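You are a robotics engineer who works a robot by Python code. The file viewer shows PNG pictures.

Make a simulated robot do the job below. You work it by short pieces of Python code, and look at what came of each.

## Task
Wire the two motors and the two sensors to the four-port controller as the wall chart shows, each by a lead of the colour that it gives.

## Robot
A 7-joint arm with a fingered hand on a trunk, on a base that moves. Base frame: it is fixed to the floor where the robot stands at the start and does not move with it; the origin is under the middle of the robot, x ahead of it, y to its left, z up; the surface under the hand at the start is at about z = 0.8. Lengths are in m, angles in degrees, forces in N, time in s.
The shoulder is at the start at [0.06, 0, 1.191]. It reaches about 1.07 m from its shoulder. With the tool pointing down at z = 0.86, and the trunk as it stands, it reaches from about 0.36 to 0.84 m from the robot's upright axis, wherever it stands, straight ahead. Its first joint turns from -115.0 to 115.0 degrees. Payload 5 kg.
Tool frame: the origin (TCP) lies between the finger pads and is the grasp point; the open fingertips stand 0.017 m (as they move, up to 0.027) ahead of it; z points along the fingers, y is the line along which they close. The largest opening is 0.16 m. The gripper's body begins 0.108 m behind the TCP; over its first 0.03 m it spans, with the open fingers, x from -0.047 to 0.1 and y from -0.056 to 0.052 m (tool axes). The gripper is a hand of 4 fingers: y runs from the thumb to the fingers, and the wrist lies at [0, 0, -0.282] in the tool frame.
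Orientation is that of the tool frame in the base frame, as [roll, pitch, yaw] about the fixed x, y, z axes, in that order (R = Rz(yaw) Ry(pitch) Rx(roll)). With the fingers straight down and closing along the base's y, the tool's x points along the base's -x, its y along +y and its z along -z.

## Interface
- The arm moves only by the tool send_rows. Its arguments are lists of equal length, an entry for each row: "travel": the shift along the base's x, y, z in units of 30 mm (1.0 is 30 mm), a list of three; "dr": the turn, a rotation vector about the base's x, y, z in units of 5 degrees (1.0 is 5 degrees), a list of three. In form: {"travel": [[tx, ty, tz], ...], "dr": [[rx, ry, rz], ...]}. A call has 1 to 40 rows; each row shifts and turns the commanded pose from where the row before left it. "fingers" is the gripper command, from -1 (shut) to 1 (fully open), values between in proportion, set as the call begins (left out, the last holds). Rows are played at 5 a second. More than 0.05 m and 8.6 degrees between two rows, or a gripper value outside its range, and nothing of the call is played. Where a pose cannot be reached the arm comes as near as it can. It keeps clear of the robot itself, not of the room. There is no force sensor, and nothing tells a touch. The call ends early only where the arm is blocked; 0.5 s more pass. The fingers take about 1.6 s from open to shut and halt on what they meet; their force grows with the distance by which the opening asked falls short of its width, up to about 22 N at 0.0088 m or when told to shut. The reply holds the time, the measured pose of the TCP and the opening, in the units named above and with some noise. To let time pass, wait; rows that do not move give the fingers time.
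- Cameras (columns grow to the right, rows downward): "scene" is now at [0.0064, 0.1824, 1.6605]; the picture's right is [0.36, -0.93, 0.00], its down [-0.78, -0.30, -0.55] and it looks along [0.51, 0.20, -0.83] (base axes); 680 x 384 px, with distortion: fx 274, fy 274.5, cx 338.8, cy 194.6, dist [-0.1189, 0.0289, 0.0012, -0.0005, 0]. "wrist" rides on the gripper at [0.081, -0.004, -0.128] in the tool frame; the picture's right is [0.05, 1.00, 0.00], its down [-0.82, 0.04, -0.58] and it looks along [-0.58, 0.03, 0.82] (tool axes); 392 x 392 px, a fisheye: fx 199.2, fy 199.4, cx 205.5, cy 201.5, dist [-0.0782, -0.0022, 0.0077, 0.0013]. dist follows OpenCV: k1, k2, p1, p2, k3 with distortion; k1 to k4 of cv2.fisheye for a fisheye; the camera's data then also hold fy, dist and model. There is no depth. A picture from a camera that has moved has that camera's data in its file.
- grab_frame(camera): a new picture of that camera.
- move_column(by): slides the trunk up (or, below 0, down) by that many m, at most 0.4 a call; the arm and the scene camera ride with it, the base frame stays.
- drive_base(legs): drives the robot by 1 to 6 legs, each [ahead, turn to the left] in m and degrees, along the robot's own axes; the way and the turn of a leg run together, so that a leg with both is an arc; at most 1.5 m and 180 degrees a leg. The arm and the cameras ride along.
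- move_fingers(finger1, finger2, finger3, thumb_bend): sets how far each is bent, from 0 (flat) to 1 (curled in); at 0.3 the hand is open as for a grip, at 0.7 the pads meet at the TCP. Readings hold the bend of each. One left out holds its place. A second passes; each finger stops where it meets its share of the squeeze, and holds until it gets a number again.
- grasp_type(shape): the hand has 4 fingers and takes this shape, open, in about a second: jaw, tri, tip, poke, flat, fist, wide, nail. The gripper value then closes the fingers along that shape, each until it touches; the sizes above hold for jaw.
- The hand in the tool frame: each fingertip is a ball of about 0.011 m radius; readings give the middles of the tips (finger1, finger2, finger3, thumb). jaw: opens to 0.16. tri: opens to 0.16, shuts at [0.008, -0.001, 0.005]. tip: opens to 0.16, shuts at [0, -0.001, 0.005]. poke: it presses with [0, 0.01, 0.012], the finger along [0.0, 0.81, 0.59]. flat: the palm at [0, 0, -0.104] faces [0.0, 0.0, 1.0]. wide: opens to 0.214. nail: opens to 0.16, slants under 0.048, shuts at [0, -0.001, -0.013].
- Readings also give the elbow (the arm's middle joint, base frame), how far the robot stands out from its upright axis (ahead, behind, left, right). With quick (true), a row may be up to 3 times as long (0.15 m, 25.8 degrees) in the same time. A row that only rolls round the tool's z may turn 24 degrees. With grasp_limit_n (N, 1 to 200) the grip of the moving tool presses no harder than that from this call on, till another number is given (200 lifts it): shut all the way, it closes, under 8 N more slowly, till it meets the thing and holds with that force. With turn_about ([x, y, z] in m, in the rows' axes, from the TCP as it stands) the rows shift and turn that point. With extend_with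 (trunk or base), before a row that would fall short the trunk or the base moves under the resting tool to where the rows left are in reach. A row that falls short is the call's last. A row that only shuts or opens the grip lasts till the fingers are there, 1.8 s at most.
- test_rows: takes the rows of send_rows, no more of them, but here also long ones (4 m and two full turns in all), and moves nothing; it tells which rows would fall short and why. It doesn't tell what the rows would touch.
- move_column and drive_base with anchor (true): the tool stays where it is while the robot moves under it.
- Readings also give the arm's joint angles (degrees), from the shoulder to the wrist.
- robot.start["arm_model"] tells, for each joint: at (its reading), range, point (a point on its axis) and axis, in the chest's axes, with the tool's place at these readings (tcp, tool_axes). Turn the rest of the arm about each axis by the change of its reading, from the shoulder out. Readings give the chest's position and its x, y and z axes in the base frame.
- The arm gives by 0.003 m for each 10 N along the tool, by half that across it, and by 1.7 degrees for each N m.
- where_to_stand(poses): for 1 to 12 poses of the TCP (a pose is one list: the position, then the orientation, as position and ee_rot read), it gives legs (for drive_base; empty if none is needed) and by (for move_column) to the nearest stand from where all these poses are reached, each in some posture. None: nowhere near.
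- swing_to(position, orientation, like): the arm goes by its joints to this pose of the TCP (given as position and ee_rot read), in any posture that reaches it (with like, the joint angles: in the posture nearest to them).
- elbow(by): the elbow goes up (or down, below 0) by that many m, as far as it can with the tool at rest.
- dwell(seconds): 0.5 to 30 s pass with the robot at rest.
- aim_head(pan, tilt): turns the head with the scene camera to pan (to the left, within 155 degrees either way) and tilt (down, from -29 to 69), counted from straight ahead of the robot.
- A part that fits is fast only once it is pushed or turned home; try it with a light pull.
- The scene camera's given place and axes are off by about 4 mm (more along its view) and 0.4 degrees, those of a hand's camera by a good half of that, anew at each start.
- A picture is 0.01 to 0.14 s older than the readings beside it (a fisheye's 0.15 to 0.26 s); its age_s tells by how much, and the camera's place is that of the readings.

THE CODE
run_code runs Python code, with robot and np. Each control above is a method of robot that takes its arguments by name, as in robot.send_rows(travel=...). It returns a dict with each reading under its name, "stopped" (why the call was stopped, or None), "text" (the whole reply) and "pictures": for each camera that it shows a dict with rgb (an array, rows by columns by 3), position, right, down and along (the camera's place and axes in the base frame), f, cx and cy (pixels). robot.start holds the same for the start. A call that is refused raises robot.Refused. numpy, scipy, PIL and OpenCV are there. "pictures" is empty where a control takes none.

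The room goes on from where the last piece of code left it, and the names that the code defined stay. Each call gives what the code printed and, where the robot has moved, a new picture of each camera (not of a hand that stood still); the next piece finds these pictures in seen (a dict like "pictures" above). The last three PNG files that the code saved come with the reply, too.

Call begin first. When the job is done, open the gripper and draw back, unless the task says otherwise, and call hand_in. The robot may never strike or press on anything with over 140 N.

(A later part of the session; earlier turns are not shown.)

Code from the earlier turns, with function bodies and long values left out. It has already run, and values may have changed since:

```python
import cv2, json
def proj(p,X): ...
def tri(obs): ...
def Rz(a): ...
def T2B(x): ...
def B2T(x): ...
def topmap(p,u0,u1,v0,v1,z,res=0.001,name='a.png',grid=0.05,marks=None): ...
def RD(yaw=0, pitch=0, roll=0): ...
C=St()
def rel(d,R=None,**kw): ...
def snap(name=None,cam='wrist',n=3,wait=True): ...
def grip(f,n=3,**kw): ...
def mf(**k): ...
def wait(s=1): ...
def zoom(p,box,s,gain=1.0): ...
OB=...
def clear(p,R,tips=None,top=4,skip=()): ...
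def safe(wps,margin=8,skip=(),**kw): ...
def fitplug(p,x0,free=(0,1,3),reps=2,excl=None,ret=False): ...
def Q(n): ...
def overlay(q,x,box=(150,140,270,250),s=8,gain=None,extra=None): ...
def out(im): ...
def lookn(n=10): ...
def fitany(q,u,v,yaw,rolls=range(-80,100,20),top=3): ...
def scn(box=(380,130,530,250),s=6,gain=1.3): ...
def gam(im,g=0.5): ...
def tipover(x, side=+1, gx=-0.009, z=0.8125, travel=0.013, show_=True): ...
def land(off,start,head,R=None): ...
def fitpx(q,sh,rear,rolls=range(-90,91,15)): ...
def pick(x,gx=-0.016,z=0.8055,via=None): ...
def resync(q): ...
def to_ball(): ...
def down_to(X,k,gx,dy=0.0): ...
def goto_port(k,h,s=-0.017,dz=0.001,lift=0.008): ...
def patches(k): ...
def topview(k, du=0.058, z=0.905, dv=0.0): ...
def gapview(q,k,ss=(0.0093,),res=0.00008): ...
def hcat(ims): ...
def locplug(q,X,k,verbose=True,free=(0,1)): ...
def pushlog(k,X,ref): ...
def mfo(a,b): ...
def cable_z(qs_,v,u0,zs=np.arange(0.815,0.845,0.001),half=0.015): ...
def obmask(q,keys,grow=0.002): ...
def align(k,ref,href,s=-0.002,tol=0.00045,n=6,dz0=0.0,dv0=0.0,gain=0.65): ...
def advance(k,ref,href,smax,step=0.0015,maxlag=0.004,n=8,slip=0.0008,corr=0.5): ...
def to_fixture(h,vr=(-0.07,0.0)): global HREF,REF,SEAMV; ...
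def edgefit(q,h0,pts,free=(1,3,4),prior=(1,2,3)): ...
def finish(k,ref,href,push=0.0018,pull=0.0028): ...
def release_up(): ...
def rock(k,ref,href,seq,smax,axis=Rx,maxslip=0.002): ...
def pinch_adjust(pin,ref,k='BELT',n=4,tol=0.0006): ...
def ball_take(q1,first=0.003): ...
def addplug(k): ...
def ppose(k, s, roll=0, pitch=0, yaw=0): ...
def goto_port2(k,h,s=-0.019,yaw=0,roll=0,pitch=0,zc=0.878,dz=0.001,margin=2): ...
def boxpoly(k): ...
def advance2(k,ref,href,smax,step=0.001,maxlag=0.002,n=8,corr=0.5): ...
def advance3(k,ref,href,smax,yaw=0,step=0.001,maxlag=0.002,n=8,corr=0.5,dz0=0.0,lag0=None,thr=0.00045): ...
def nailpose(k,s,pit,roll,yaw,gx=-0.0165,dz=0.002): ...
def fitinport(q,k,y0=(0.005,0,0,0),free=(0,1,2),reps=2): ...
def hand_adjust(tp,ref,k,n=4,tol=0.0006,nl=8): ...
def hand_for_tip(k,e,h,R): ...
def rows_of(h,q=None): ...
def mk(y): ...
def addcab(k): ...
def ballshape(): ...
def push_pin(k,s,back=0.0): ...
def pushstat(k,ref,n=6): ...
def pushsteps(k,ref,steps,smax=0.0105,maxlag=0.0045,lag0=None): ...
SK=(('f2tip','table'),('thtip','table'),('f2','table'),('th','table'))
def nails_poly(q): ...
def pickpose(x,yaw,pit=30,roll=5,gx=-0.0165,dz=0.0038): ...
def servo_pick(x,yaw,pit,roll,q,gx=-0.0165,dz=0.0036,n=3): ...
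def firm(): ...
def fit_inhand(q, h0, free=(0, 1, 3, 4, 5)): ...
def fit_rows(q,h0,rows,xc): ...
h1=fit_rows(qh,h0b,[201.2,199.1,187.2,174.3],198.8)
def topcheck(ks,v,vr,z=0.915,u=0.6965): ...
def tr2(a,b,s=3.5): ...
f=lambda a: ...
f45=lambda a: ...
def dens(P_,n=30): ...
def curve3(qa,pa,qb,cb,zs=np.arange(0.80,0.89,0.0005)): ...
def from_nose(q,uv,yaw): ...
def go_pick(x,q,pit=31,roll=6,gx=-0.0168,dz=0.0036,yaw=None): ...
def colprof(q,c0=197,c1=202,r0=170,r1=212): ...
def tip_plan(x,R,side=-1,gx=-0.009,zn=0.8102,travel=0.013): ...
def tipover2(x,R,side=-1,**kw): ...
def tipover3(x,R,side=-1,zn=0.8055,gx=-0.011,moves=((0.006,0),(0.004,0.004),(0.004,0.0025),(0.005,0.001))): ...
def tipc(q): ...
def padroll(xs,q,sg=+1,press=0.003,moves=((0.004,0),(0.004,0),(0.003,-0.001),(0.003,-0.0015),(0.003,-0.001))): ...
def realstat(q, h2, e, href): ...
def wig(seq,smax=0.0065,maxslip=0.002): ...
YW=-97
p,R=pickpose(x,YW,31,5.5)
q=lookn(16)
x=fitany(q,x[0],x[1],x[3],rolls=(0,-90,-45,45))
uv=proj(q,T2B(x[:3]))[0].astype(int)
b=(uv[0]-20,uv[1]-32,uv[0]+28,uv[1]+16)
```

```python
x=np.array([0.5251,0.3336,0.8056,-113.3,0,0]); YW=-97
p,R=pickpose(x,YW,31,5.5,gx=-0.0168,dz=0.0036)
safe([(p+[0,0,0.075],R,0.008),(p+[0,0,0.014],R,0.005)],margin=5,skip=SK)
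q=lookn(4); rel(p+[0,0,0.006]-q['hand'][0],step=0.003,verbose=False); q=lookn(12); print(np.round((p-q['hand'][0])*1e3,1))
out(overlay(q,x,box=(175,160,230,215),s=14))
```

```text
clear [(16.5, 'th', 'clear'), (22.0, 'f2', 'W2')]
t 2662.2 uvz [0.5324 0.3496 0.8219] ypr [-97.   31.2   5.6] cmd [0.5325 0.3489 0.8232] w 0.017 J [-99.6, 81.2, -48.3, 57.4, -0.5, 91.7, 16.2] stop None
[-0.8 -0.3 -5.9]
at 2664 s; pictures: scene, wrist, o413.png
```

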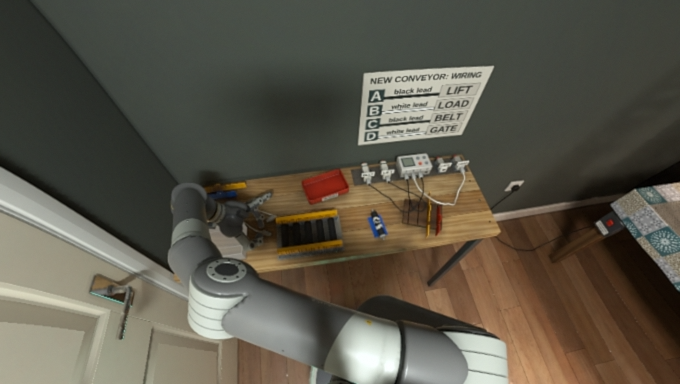

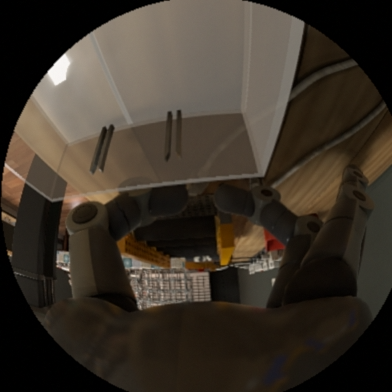

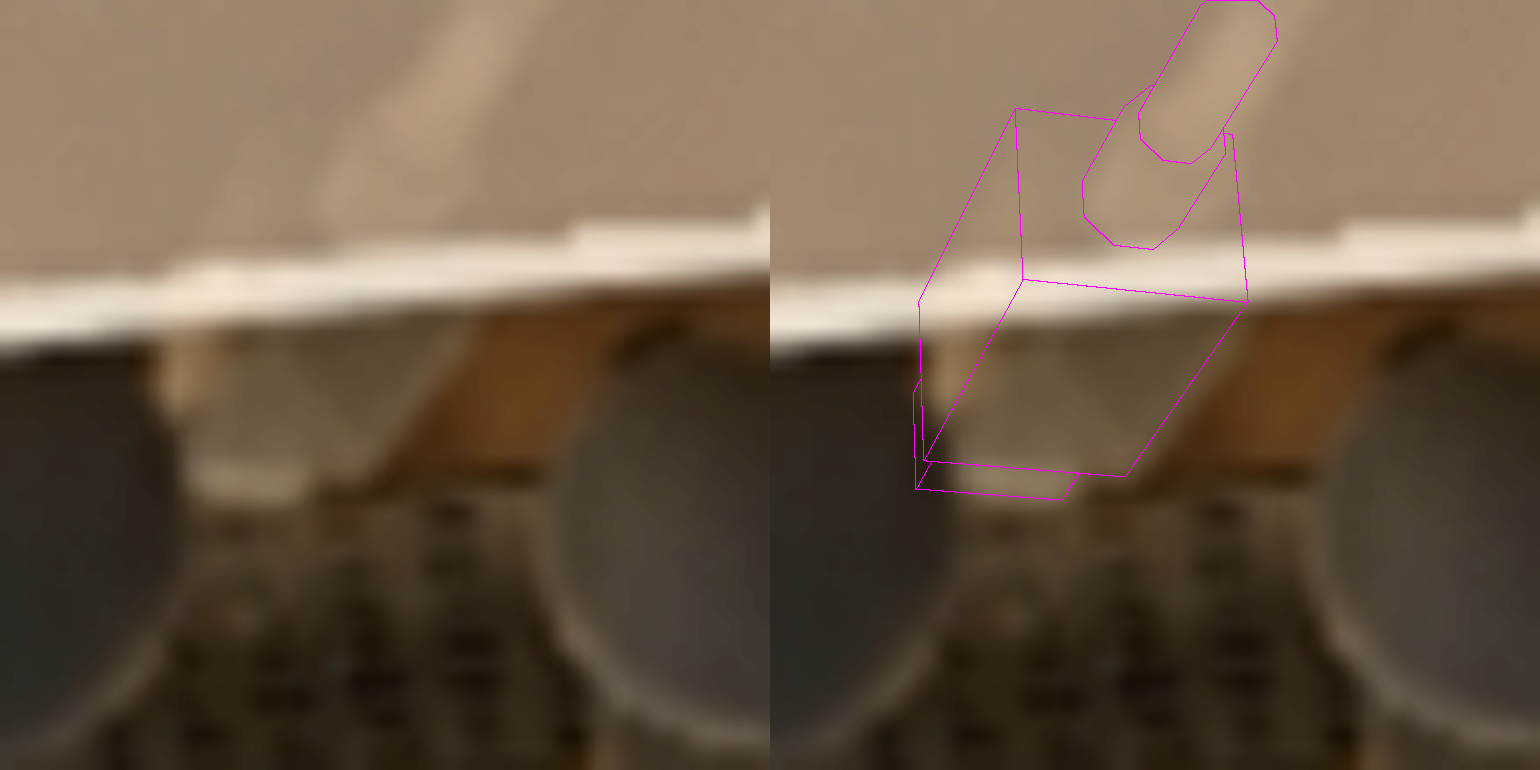

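```python
rel((p-q['hand'][0])*[0.8,0.8,0.92]+Rz(YW)@[0,0.0008,0],step=0.002,verbose=False); q=lookn(8); print(np.round((p-q['hand'][0])*1e3,1)); print(colprof(q,c0=189,c1=195,r0=190))
out(overlay(q,x,box=(175,160,230,215),s=14))
```

```text
[-0.2 -0.2 -0.7]
190:88 191:107 192:110 193:97 194:72 195:45 196:40 197:42 198:47 199:52 200:49 201:38 202:29 203:28 204:30 205:25 206:22 207:21 208:17 209:16 210:15 211:14
at 2666 s; pictures: scene, wrist, o414.png
```

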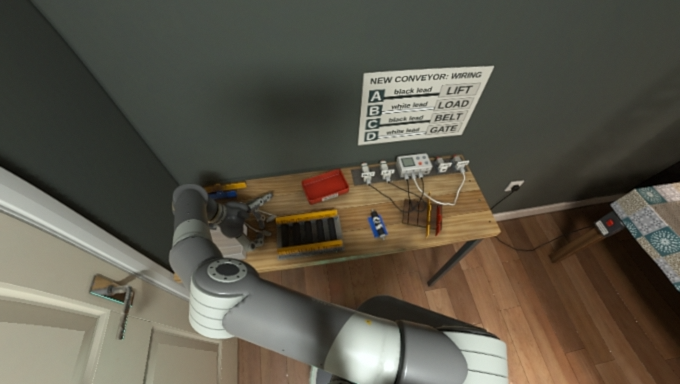

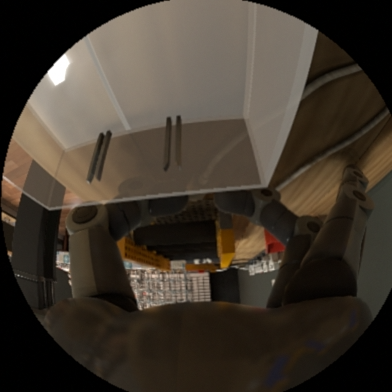

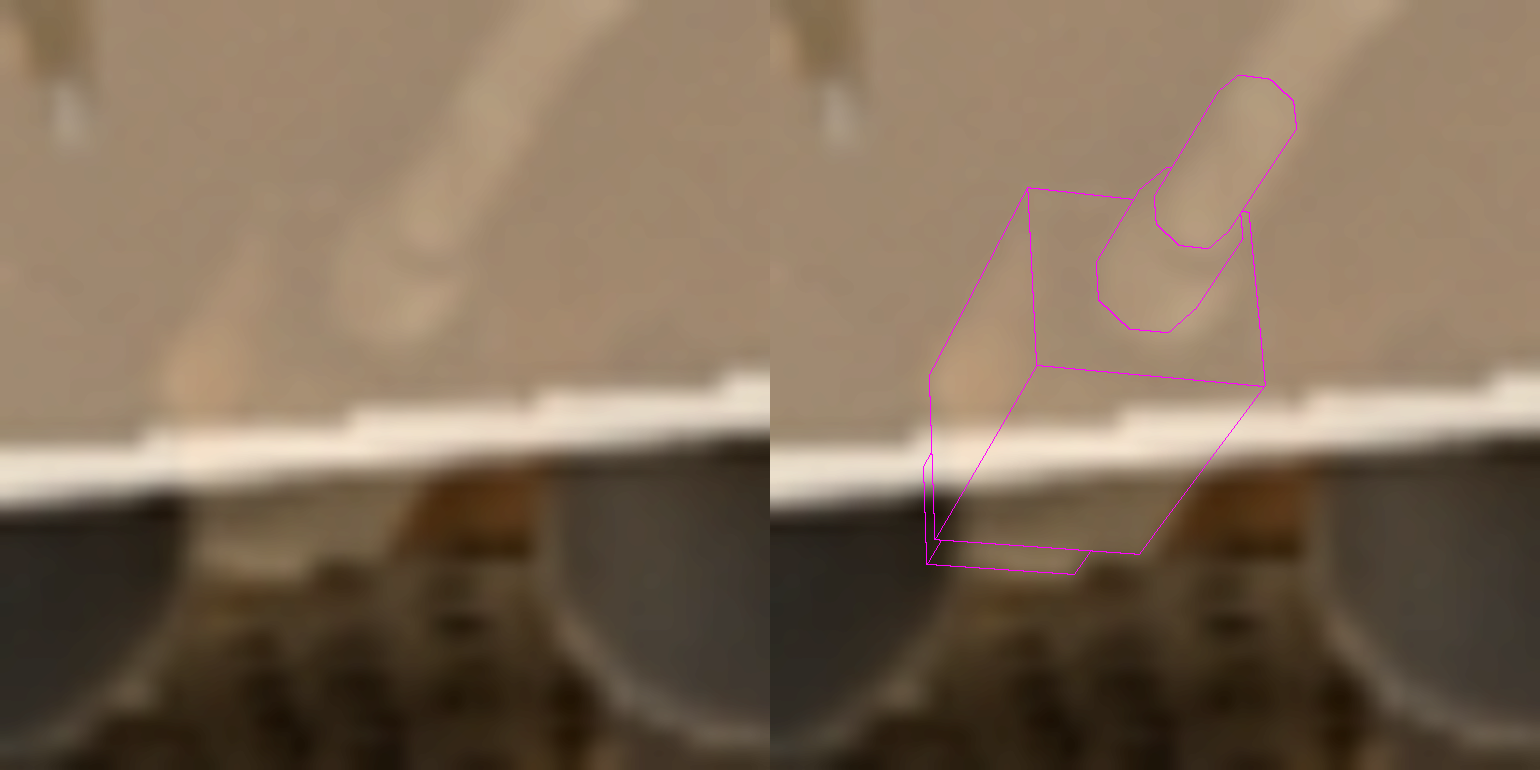

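```python
grip(-1,6,grasp_limit_n=5); qa=lookn(4)
rel([0,0,0.035],step=0.005,verbose=False); qb_=lookn(4)
Lf=firm(); qh=Lf[-1]
print(colprof(qh,r0=184))
out(hcat([zoom(k_,(180,160,220,215),10,min(3.5,215/np.percentile(k_['rgb'][160:215,180:220],98))) for k_ in [qa,qb_]+Lf]))
```

```text
f -1 w 0.0052 bend [0.18, 0.73, 0.14, 0.59] tips [[0.0298, 0.1057, -0.0019], [0.0005, 0.0125, -0.0121], [-0.0299, 0.1091, -0.0025], [0.0004, -0.0166, -0.0132]] 
f -1 w 0.0035 bend [0.26, 0.73, 0.18, 0.6] tips [[0.0295, 0.0963, 0.0043], [0.0004, 0.0116, -0.011], [-0.0299, 0.1028, 0.0021], [0.0001, -0.0162, -0.0127]] 
f -1 w 0.002 bend [0.27, 0.74, 0.17, 0.6] tips [[0.0298, 0.0959, 0.0044], [0.0004, 0.0117, -0.0118], [-0.0291, 0.1052, 0.0007], [0.0001, -0.0162, -0.0127]] 
{'finger1': 0.0, 'finger3': 0.0} w 0.1269 bend [0.04, 0.74, 0.1, 0.6] tips [[0.0303, 0.1218, -0.013], [0.0004, 0.0117, -0.0118], [-0.0298, 0.1125, -0.0048], [0.0001, -0.0162, -0.0127]] 
w 0.1285 bend [0.01, 0.74, 0.11, 0.6] tips [[0.0296, 0.1231, -0.0132], [0.0004, 0.0117, -0.0118], [-0.0294, 0.1115, -0.0041], [0.0001, -0.0162, -0.0127]]
184:21 185:18 186:13 187:14 188:28 189:34 190:35 191:36 192:37 193:38 194:39 195:42 196:44 197:46 198:54 199:62 200:59 201:33 202:10 203:6 204:8 205:9 206:11 207:13 208:13 209:15 210:15 211:15
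at 2676 s; pictures: scene, wrist, o415.png
```

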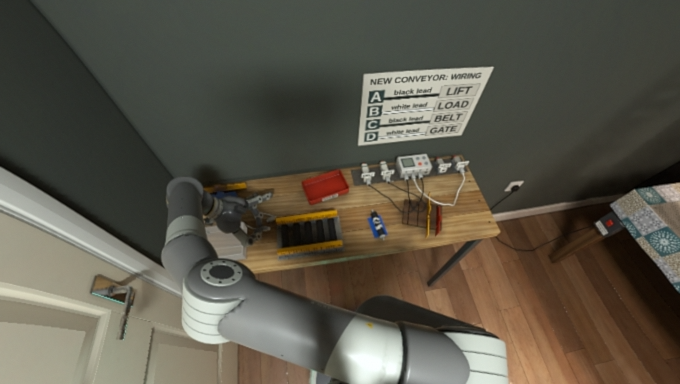

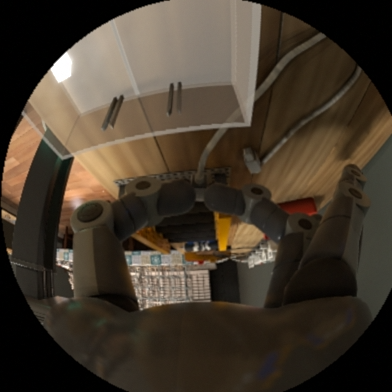

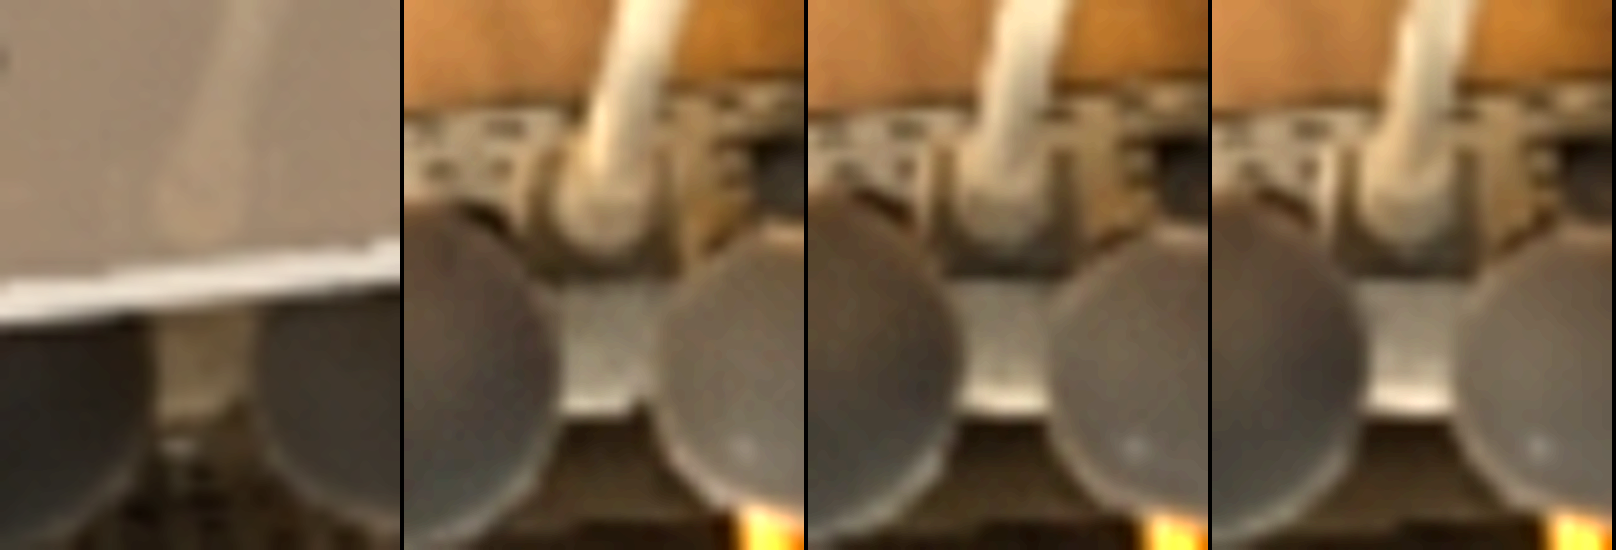

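```python
h0=h1.copy(); h0[5]=-3
hW=fit_rows(qh,h0,[200.8,198.7,187.6,174.4],199.3); hW[5]=-3; qhW=qh
del OB['W2']
L=[]
safe([([0.56,0.345,0.93],RD(-90,31,3),0.008)],margin=6); mf(finger1=0.0,finger3=0.0); wait(1.5); L.append(scn((180,130,340,280),4))
safe([([0.59,0.31,1.08],RD(-75,31,3),0.008)],margin=6); L.append(scn((180,130,340,280),4))
safe([([0.59,0.27,1.235],RD(-70,31,3),0.008)],margin=6); wait(2); L.append(scn((180,110,340,260),4))
q=lookn(10); out(hcat(L)); out(zoom(q,(100,0,320,260),3,1.3))
```

```text
[ 11.8  -1.4 -10.8   0.  -32.7  -3. ] [-0.33  0.41 -0.18  0.09 -0.  ]
clear [(41.9, 'th', 'clear'), (43.6, 'f2tip', 'conv')]
t 2678.5 uvz [0.561  0.3456 0.9278] ypr [-89.7  31.1   3.3] cmd [0.56  0.345 0.93 ] w 0.1284 J [-99.4, 72.3, -51.3, 59.1, -6.9, 97.2, 2.7] stop None
{'finger1': 0.0, 'finger3': 0.0} w 0.1301 bend [0.0, 0.74, 0.11, 0.6] tips [[0.0305, 0.1257, -0.0161], [0.0004, 0.0117, -0.0118], [-0.0289, 0.1128, -0.0048], [0.0001, -0.0162, -0.0127]] 
w 0.1302 bend [0.0, 0.74, 0.11, 0.6] tips [[0.0305, 0.1257, -0.0161], [0.0004, 0.0117, -0.0118], [-0.0289, 0.1128, -0.0048], [0.0001, -0.0162, -0.0127]]
clear [(58.4, 'f3', 'wall'), (59.6, 'f1', 'wall')]
t 2685.4 uvz [0.5916 0.309  1.0787] ypr [-74.6  31.3   3.3] cmd [0.59 0.31 1.08] w 0.1302 J [-102.1, 56.7, -54.6, 67.5, -15.9, 93.9, -14.2] stop None
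clear [(58.4, 'f3', 'wall'), (59.9, 'f1', 'wall')]
t 2691.8 uvz [0.5926 0.2687 1.2343] ypr [-69.6  31.3   3.5] cmd [0.59  0.27  1.235] w 0.1301 J [-102.2, 44.2, -58.3, 64.7, -27.8, 104.6, -29.1] stop None
w 0.1301 bend [0.0, 0.74, 0.1, 0.6] tips [[0.0305, 0.1257, -0.0161], [-0.0001, 0.0121, -0.011], [-0.0289, 0.1128, -0.0048], [0.0001, -0.0162, -0.0127]]
at 2695 s; pictures: scene, wrist, o416.png, o417.png
```

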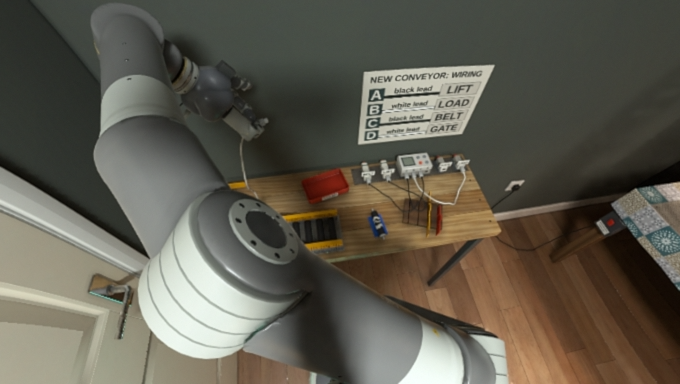

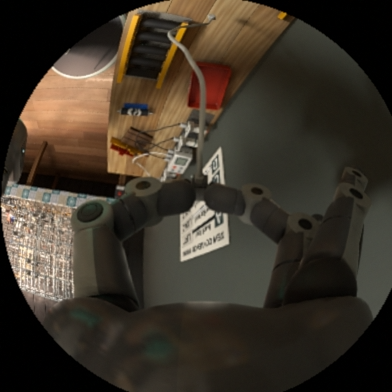

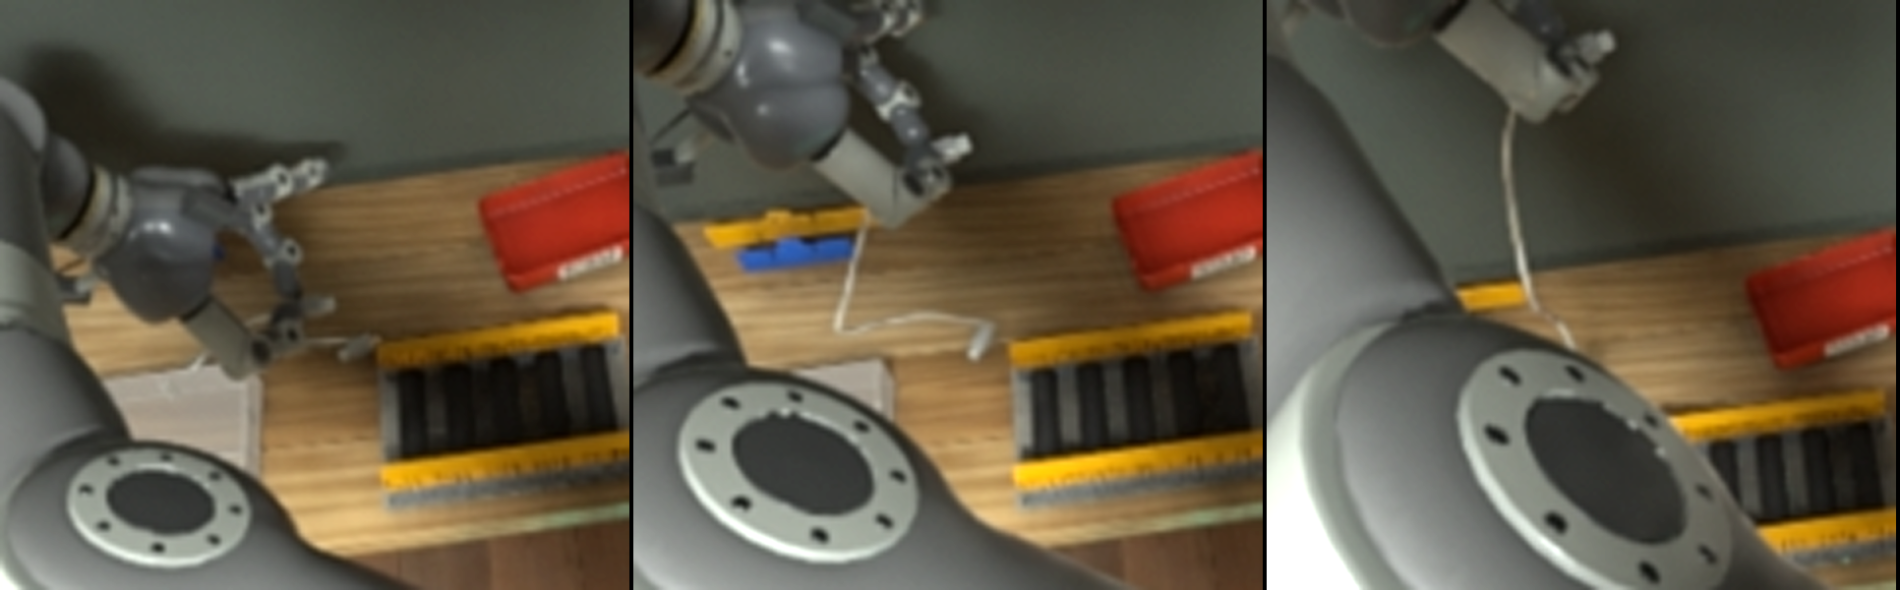

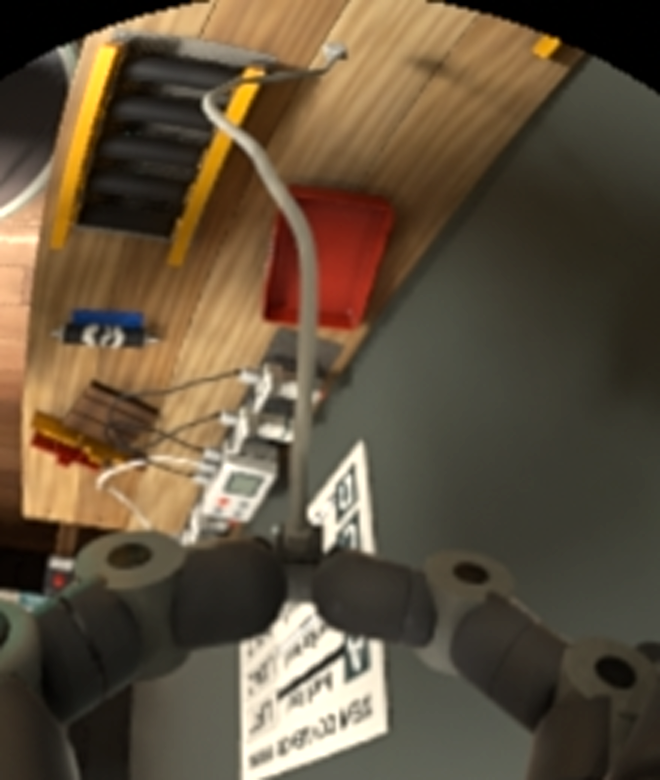

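```python
mf(finger3=0.2); wait(0.5); mf(finger3=0.0); wait(1.5)
q=lookn(10); print(colprof(q,r0=184))
out(hcat([zoom(k_,(180,160,220,215),10,min(3.5,215/np.percentile(k_['rgb'][160:215,180:220],98))) for k_ in [qh,q]]))
```

```text
{'finger3': 0.2} w 0.1301 bend [0.0, 0.74, 0.15, 0.6] tips [[0.0305, 0.1257, -0.0161], [-0.0001, 0.0121, -0.011], [-0.03, 0.1091, -0.0033], [0.0001, -0.0162, -0.0127]] 
w 0.1301 bend [0.0, 0.74, 0.18, 0.6] tips [[0.0305, 0.1257, -0.0161], [-0.0001, 0.0121, -0.011], [-0.0298, 0.1049, -0.0012], [0.0001, -0.0162, -0.0127]]
{'finger3': 0.0} w 0.1301 bend [0.0, 0.74, 0.02, 0.6] tips [[0.0305, 0.1257, -0.0161], [-0.0001, 0.0121, -0.011], [-0.0303, 0.1253, -0.0153], [0.0001, -0.0162, -0.0127]] 
w 0.1301 bend [0.0, 0.74, 0.01, 0.6] tips [[0.0305, 0.1257, -0.0161], [-0.0001, 0.0121, -0.011], [-0.0308, 0.1256, -0.016], [0.0001, -0.0162, -0.0127]]
184:31 185:27 186:21 187:17 188:28 189:33 190:35 191:36 192:39 193:42 194:44 195:47 196:51 197:54 198:57 199:62 200:86 201:129 202:164 203:182 204:193 205:197 206:193 207:182 208:174 209:178 210:182 211:178
at 2699 s; pictures: scene, wrist, o418.png
```

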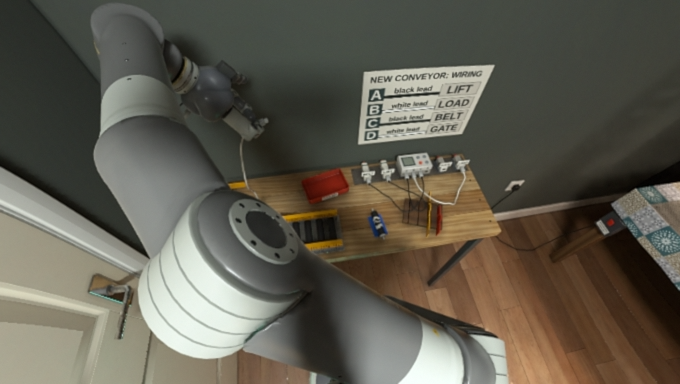

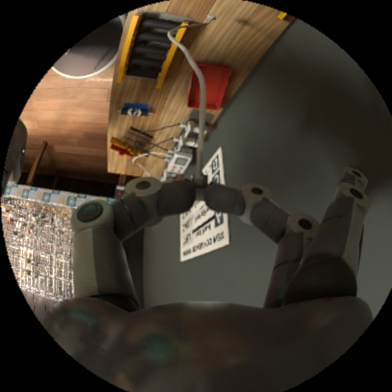

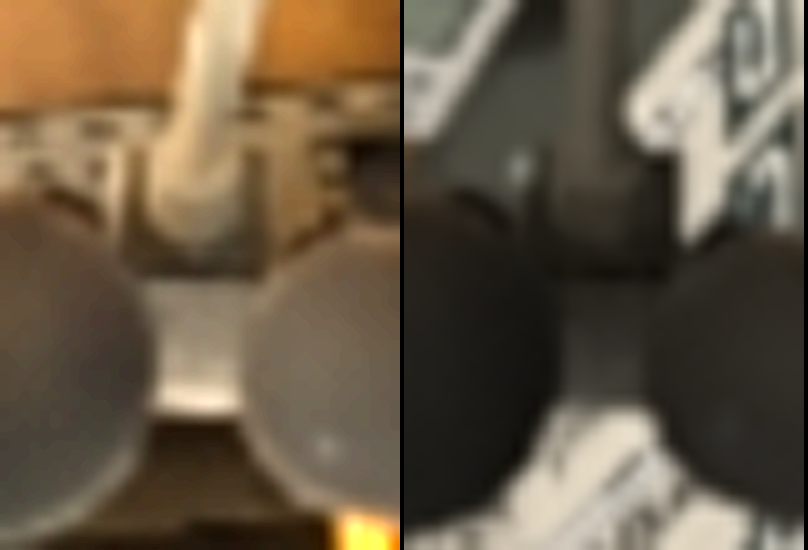

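```python
PL=np.array([(0.64,-0.222),(0.61,-0.235),(0.575,-0.258),(0.55,-0.29),(0.538,-0.335),(0.57,-0.365),(0.61,-0.395),(0.645,-0.425)])
for i in range(len(PL)-1):
    a,b=PL[i],PL[i+1]; OB['cb%d'%i]=(np.r_[(a+b)/2,0.826],np.array([np.linalg.norm(b-a)/2,0.003,0.014]),np.degrees(np.arctan2(*(b-a)[::-1])))
TO=np.array([[0.03,0.1251,-0.0149],[0,0.019,-0.0115],[-0.03,0.1251,-0.0149],[0,-0.0213,-0.0138]])
hds=list(range(-210,31,15)); print('            ',' '.join('%5d'%h for h in hds))
for u in (0.43,0.46,0.49,0.52):
    for v in (-0.37,-0.40,-0.43,-0.46):
        row=[]
        for hd in hds:
            p,R=pickpose(np.array([u,v,0.8056,hd,0,0]),hd,31,6); row.append(clear(p,R,tips=TO,skip=SK,top=1)[0][0])
        print('%.2f %.2f  '%(u,v),' '.join('%5.0f'%r for r in row))
```

```text
-210  -195  -180  -165  -150  -135  -120  -105   -90   -75   -60   -45   -30   -15     0    15    30
0.43 -0.37      17    16    12    10    10     5    -2    -9   -12    -6   -13   -14   -12    -8     6    20    49
0.43 -0.40      27    28    14    16    10    10     5     1   -13    -9    -0    -5    -2    10    18    40    49
0.43 -0.43      48    42    22    14    15    10    10    10     8    -3    10    10    10    10    18    40    49
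0.43 -0.46      63    54    38    21    14    14    10    10    10    10    10    10    10    10    18    40    49
0.46 -0.37      -7     4    12    10    10     3   -14     4    -1   -11    -6   -11   -11   -13    -8     8    28
0.46 -0.40       8     4    14    20    10    10     2   -13     3   -11    -8    -7    -6    -1    10    19    40
0.46 -0.43      28    23    14    16    21    10    10     5   -10   -11   -10     0     8    10    10    19    40
0.46 -0.46      51    44    21    14    14    15    10    10    10    -0    -3    10    10    10    10    19    40
0.49 -0.37     -15   -15    -5     6     9   -10    -0    -7    -9    -4   -11    -9   -11   -13    -8    -8    15
0.49 -0.40      -8   -10    -9     6    10     7   -12     4     1     5   -11    -9   -12    -6     5    10    15
0.49 -0.43      10     4     5    10    23    10     5   -11    -1     1    -7   -11     3    10    10    10    15
0.49 -0.46      33    25     8    13    19    23    10     6    -5   -14   -13   -11     1     7    10    10    15
0.52 -0.37     -12   -15   -18   -14    -7   -12   -13   -13   -11   -11   -13   -14   -13   -15   -13    -6     0
0.52 -0.40     -17   -18   -16   -16    -4   -10    -3    -6    -8    -9    -8   -12   -13   -13    -2     8    10
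0.52 -0.43      -4   -16   -18   -11    -0     9   -11     1     1     6     9   -10    -4     2    10    10    10
0.52 -0.46      15     9   -18   -14     2    23     8   -10    -6     0    -2   -11   -12     1     8    10    10
at 2699 s; pictures: none, as the robot has not moved
```

```python
safe([([0.59,0.05,1.25],RD(-40,31,3),0.01),([0.55,-0.25,1.25],RD(-15,31,3),0.01),([0.53,-0.42,1.24],RD(0,31,3),0.008)],margin=10)
wait(3)
q=lookn(12); p=snap(cam='scene',wait=False,n=6)
out(hcat([zoom(q,(140,0,280,140),6,1.3),zoom(p,(400,120,540,260),6,1.3)]))
```

```text
clear [(50.0, 'f3', 'wall'), (67.5, 'f1', 'wall')]
t 2715.2 uvz [ 0.533  -0.4198  1.2389] ypr [ 0.2 31.3  3.2] cmd [ 0.53 -0.42  1.24] w 0.13 J [16.9, 14.8, -4.1, 92.0, 12.8, 68.9, -172.2] stop None
w 0.13 bend [0.0, 0.74, 0.01, 0.6] tips [[0.0305, 0.1257, -0.0161], [-0.0001, 0.0121, -0.011], [-0.0308, 0.1256, -0.016], [0.0001, -0.0162, -0.0127]]
at 2719 s; pictures: scene, wrist, o419.png
```

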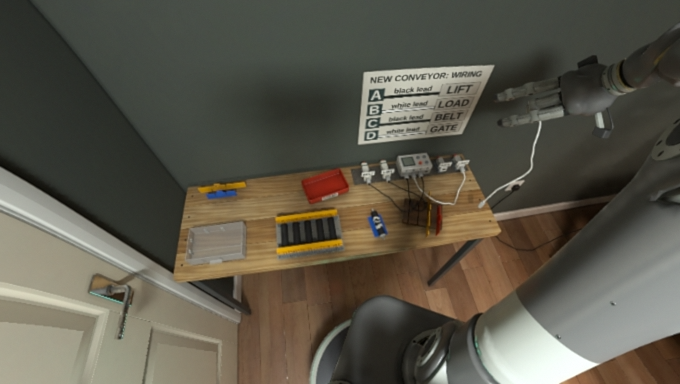

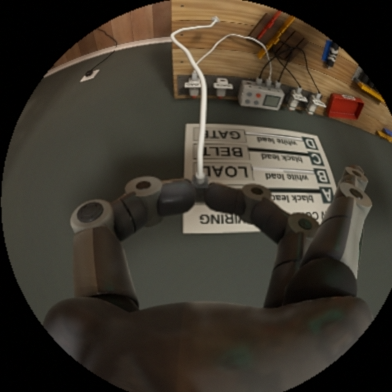

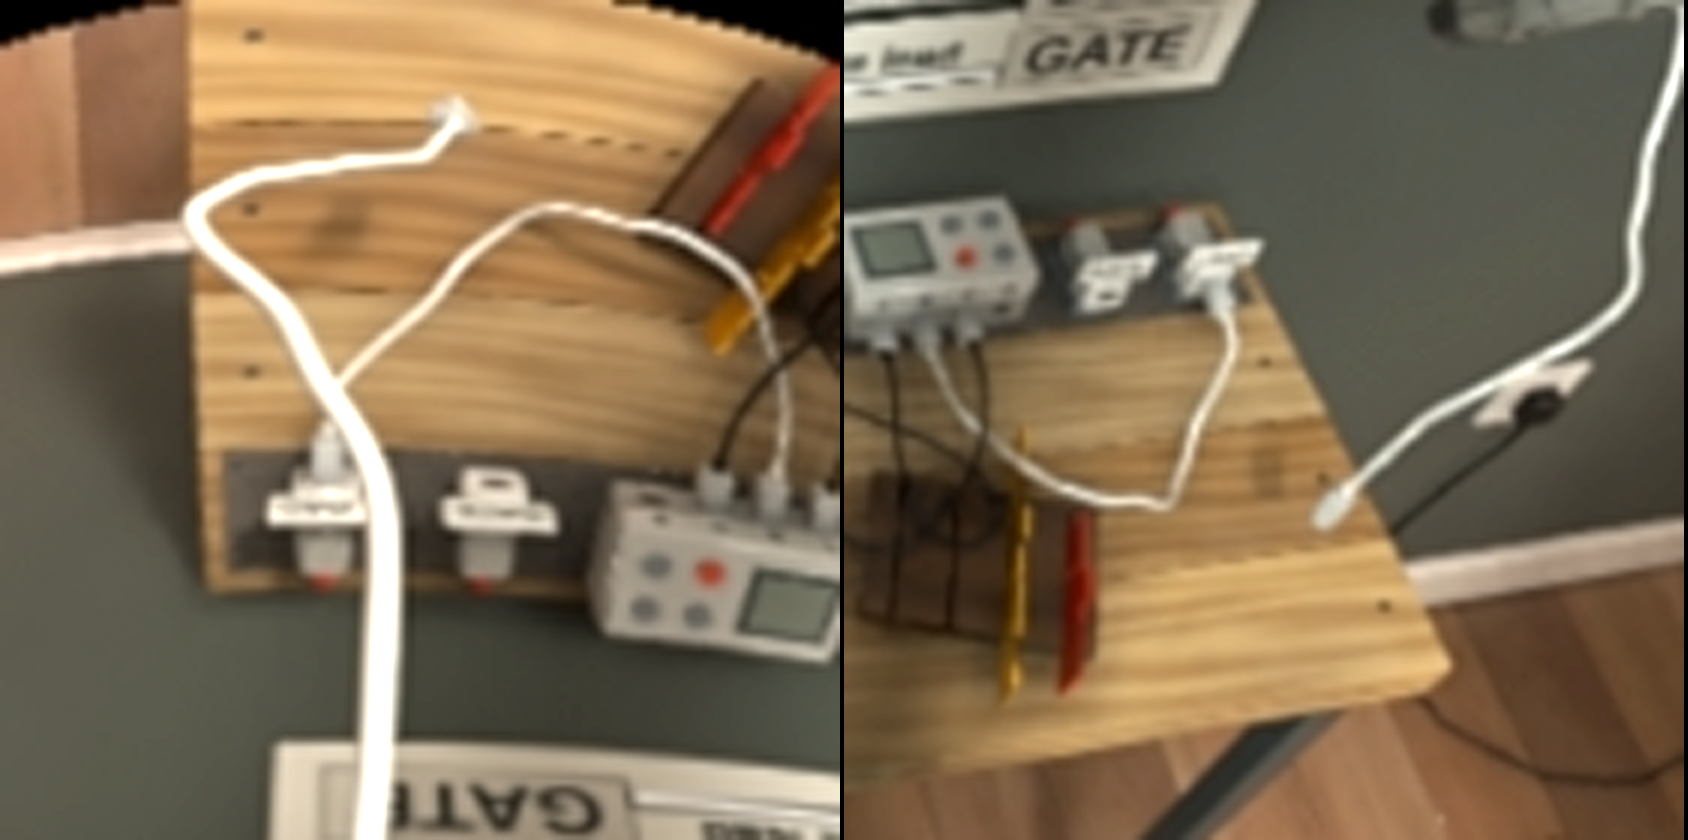

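```python
X,e=tri([(q,np.array([140+453/6-.42,115/6-.42])),(p,np.array([400+(1333-844)/6-.42,120+507/6-.42]))])
Xt=B2T(X); print(Xt,e); off=Xt-B2T(C.p); print(off)
qq=lookn(24)
im=topmap(qq,Xt[0]-0.025,Xt[0]+0.025,Xt[1]-0.025,Xt[1]+0.025,Xt[2]+0.008,0.00007,None,grid=0)
b=im[...,2].astype(float); g=np.clip((b-b.min())/(b.max()-b.min())*255,0,255).astype(np.uint8)
out(hcat([im,np.dstack([g]*3)]))
```

```text
[ 0.4758 -0.3876  0.9033] [array([0.9, 2. ]), array([1. , 1.3])]
[-0.0542  0.0324 -0.3367]
at 2720 s; pictures: scene, wrist, o420.png
```

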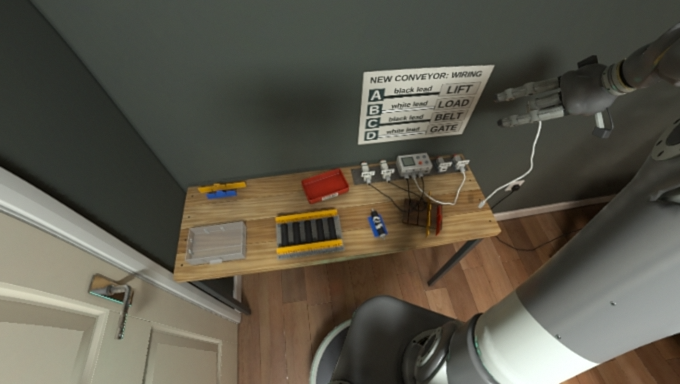

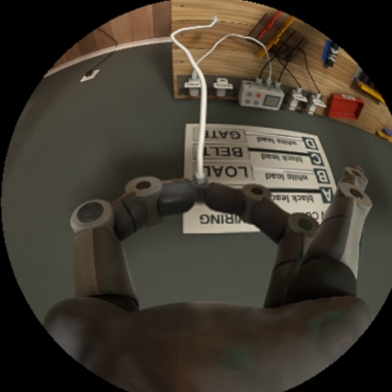

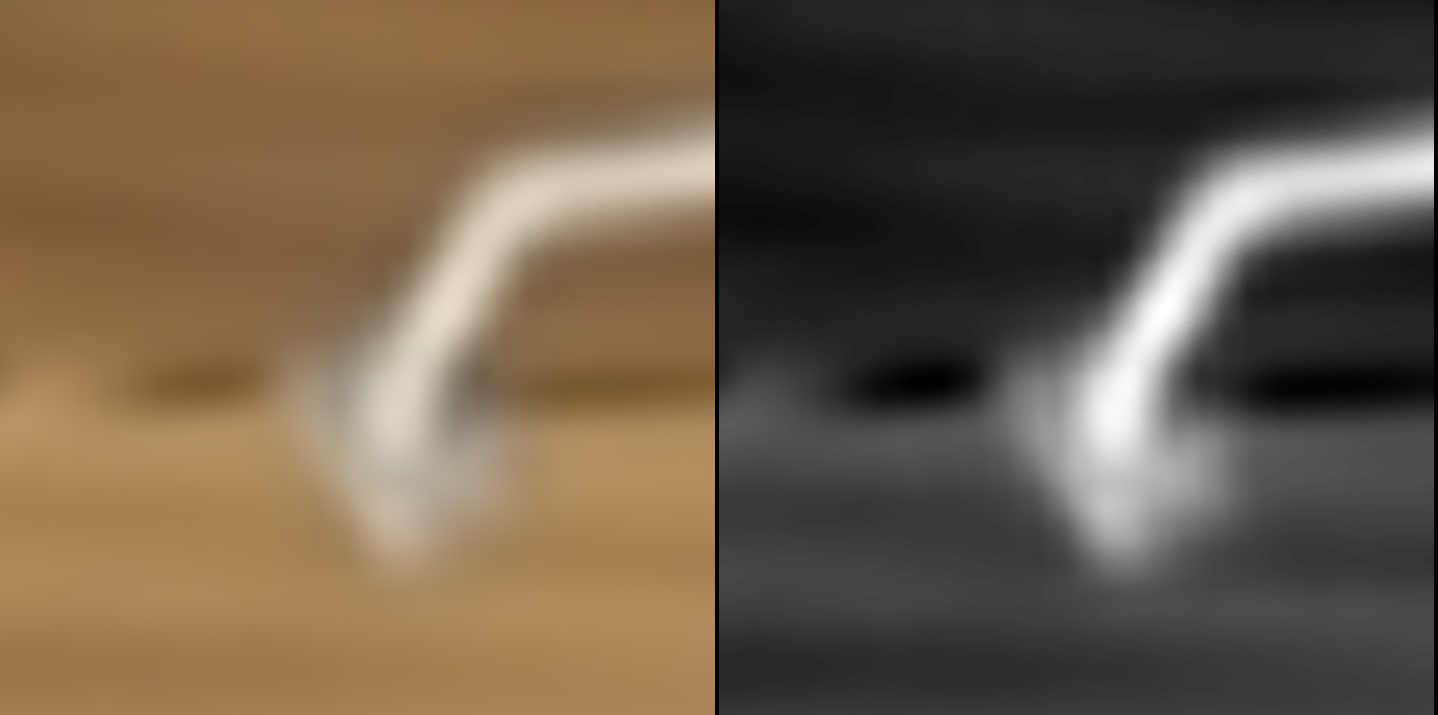

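```python
import copy
uvc=proj(qq,X)[0]; print(uvc)
m=np.zeros((392,392),np.uint8); cv2.polylines(m,[np.array([[215,20],[213,23],[211,26],[200,27]],np.int32)],False,1,3)
ims=[]
for yw in (-60,30):
    best=None
    for dz in (0,):
        x0=np.r_[Xt[0]+0.001,Xt[1],Xt[2]-0.009+dz,yw,-89.9,0]
        try:
            xx,rms,fv=fitplug(qq,x0,free=(0,1,3),excl=m>0); print(yw,xx,rms)
        except Exception as ex: print(ex); xx=x0
    ims.append(overlay(qq,xx,box=(203,8,229,32),s=18,gain=1.0))
out(hcat(ims))
```

```text
[215.9886  20.7861]
-60 [  0.4707  -0.3903   0.8943 -49.0899 -89.9      0.    ] 6.717978168445018
30 [  0.4709  -0.3905   0.8943  33.5371 -89.9      0.    ] 7.156266396451015
at 2720 s; pictures: o421.png
```

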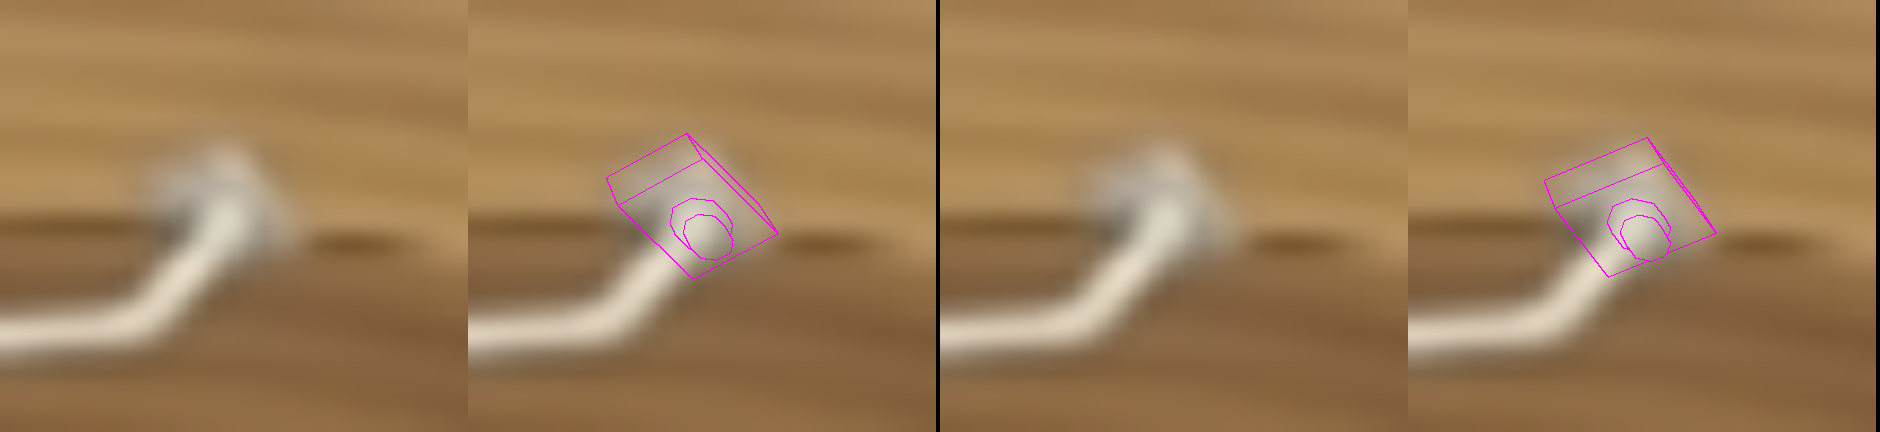

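```python
R=RD(-45,31,3)
safe([([0.465,-0.51,1.21],R,0.006)],margin=10,dstep=3); wait(3)
q=lookn(12); p=snap(cam='scene',wait=False,n=6)
pred=T2B(B2T(C.p)+Rz(-45)@np.array([-0.057,0.031,-0.3367])); a=proj(q,pred)[0]; b=proj(p,pred)[0]; print(a,b)
ba=(int(a[0])-25,0,int(a[0])+25,50); bb=(int(b[0])-25,int(b[1])-25,int(b[0])+25,int(b[1])+25); print(ba,bb)
out(hcat([zoom(q,ba,14,1.1),zoom(p,bb,14,1.2)]))
```

```text
clear [(196.2, 'f3', 'wall'), (232.5, 'f1', 'wall')]
t 2724.1 uvz [ 0.4675 -0.5081  1.2091] ypr [-44.7  31.4   3.4] cmd [ 0.465 -0.51   1.21 ] w 0.13 J [9.1, 11.0, -14.6, 102.0, 4.8, 43.6, -118.5] stop None
w 0.13 bend [0.0, 0.74, 0.01, 0.6] tips [[0.0305, 0.1257, -0.0161], [-0.0001, 0.0121, -0.011], [-0.0308, 0.1256, -0.016], [0.0001, -0.0162, -0.0127]]
[214.7205  20.6224] [497.4121 214.8546]
(189, 0, 239, 50) (472, 189, 522, 239)
at 2728 s; pictures: scene, wrist, o422.png
```

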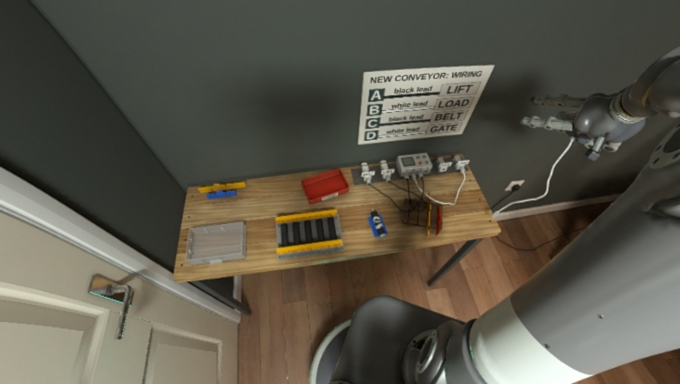

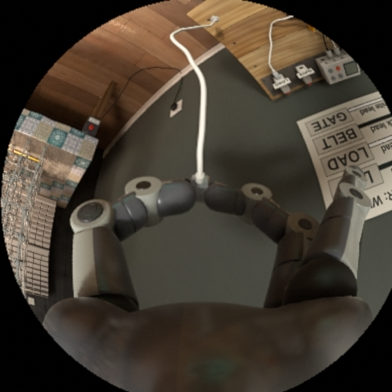

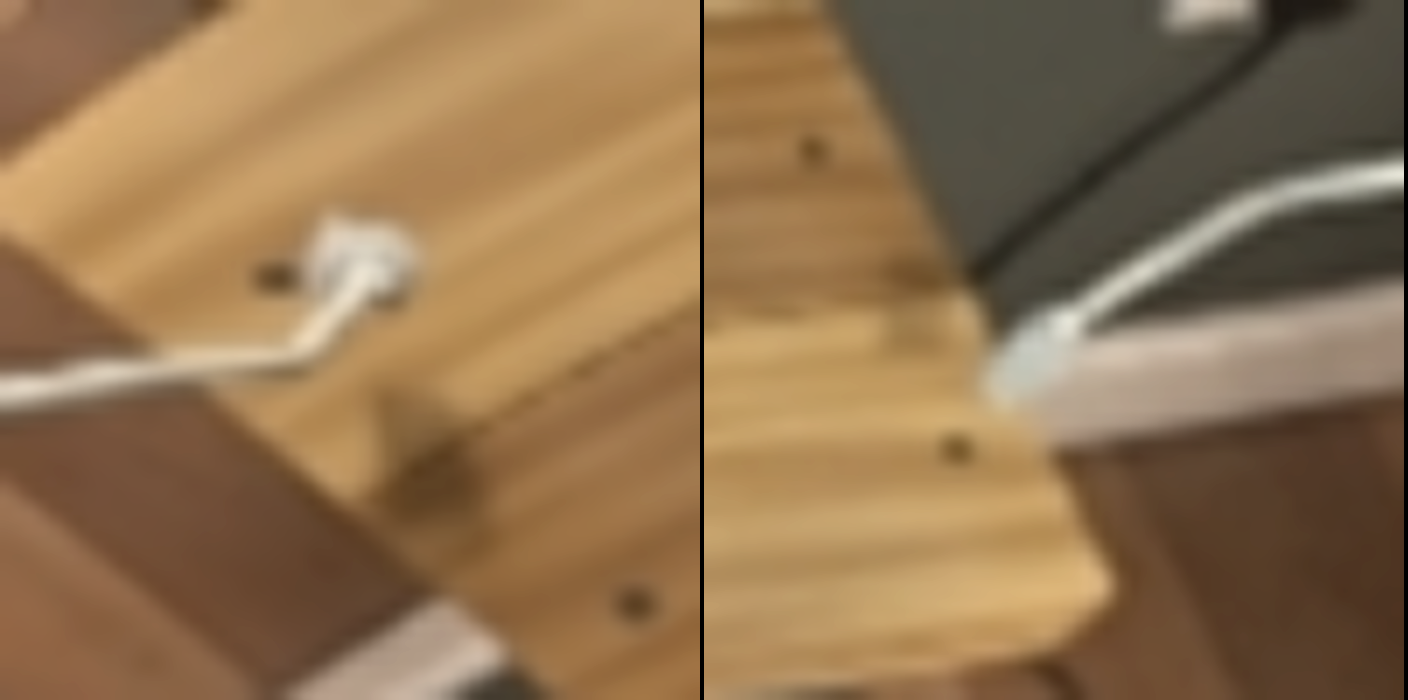

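```python
X,e=tri([(q,np.array([189+362/14-.46,255/14-.46])),(p,np.array([472+(1035-704)/14-.46,189+357/14-.46]))])
Xt=B2T(X); print(Xt,e); off=Xt-B2T(C.p); print(off)
qq=lookn(24)
m=np.zeros((392,392),np.uint8); cv2.polylines(m,[np.array([[215,20],[211,25],[200,26]],np.int32)],False,1,2)
ims=[]
for yw in (-55,35):
    x0=np.r_[Xt[0]-0.002,Xt[1]-0.001,Xt[2]-0.009,yw,-89.9,0]
    xx,rms,fv=fitplug(qq,x0,free=(0,1,3),excl=m>0); print(yw,xx,rms)
    ims.append(overlay(qq,xx,box=(203,8,229,32),s=18,gain=1.0))
out(hcat(ims))
```

```text
[ 0.4454 -0.4416  0.8743] [array([2.4, 1. ]), array([0.9, 1.2])]
[-0.0196  0.0684 -0.3357]
-55 [  0.4412  -0.4446   0.8653 -49.3822 -89.9      0.    ] 8.532800180296501
35 [  0.4413  -0.4452   0.8653  32.8158 -89.9      0.    ] 8.307092817469549
at 2728 s; pictures: scene, wrist, o423.png
```

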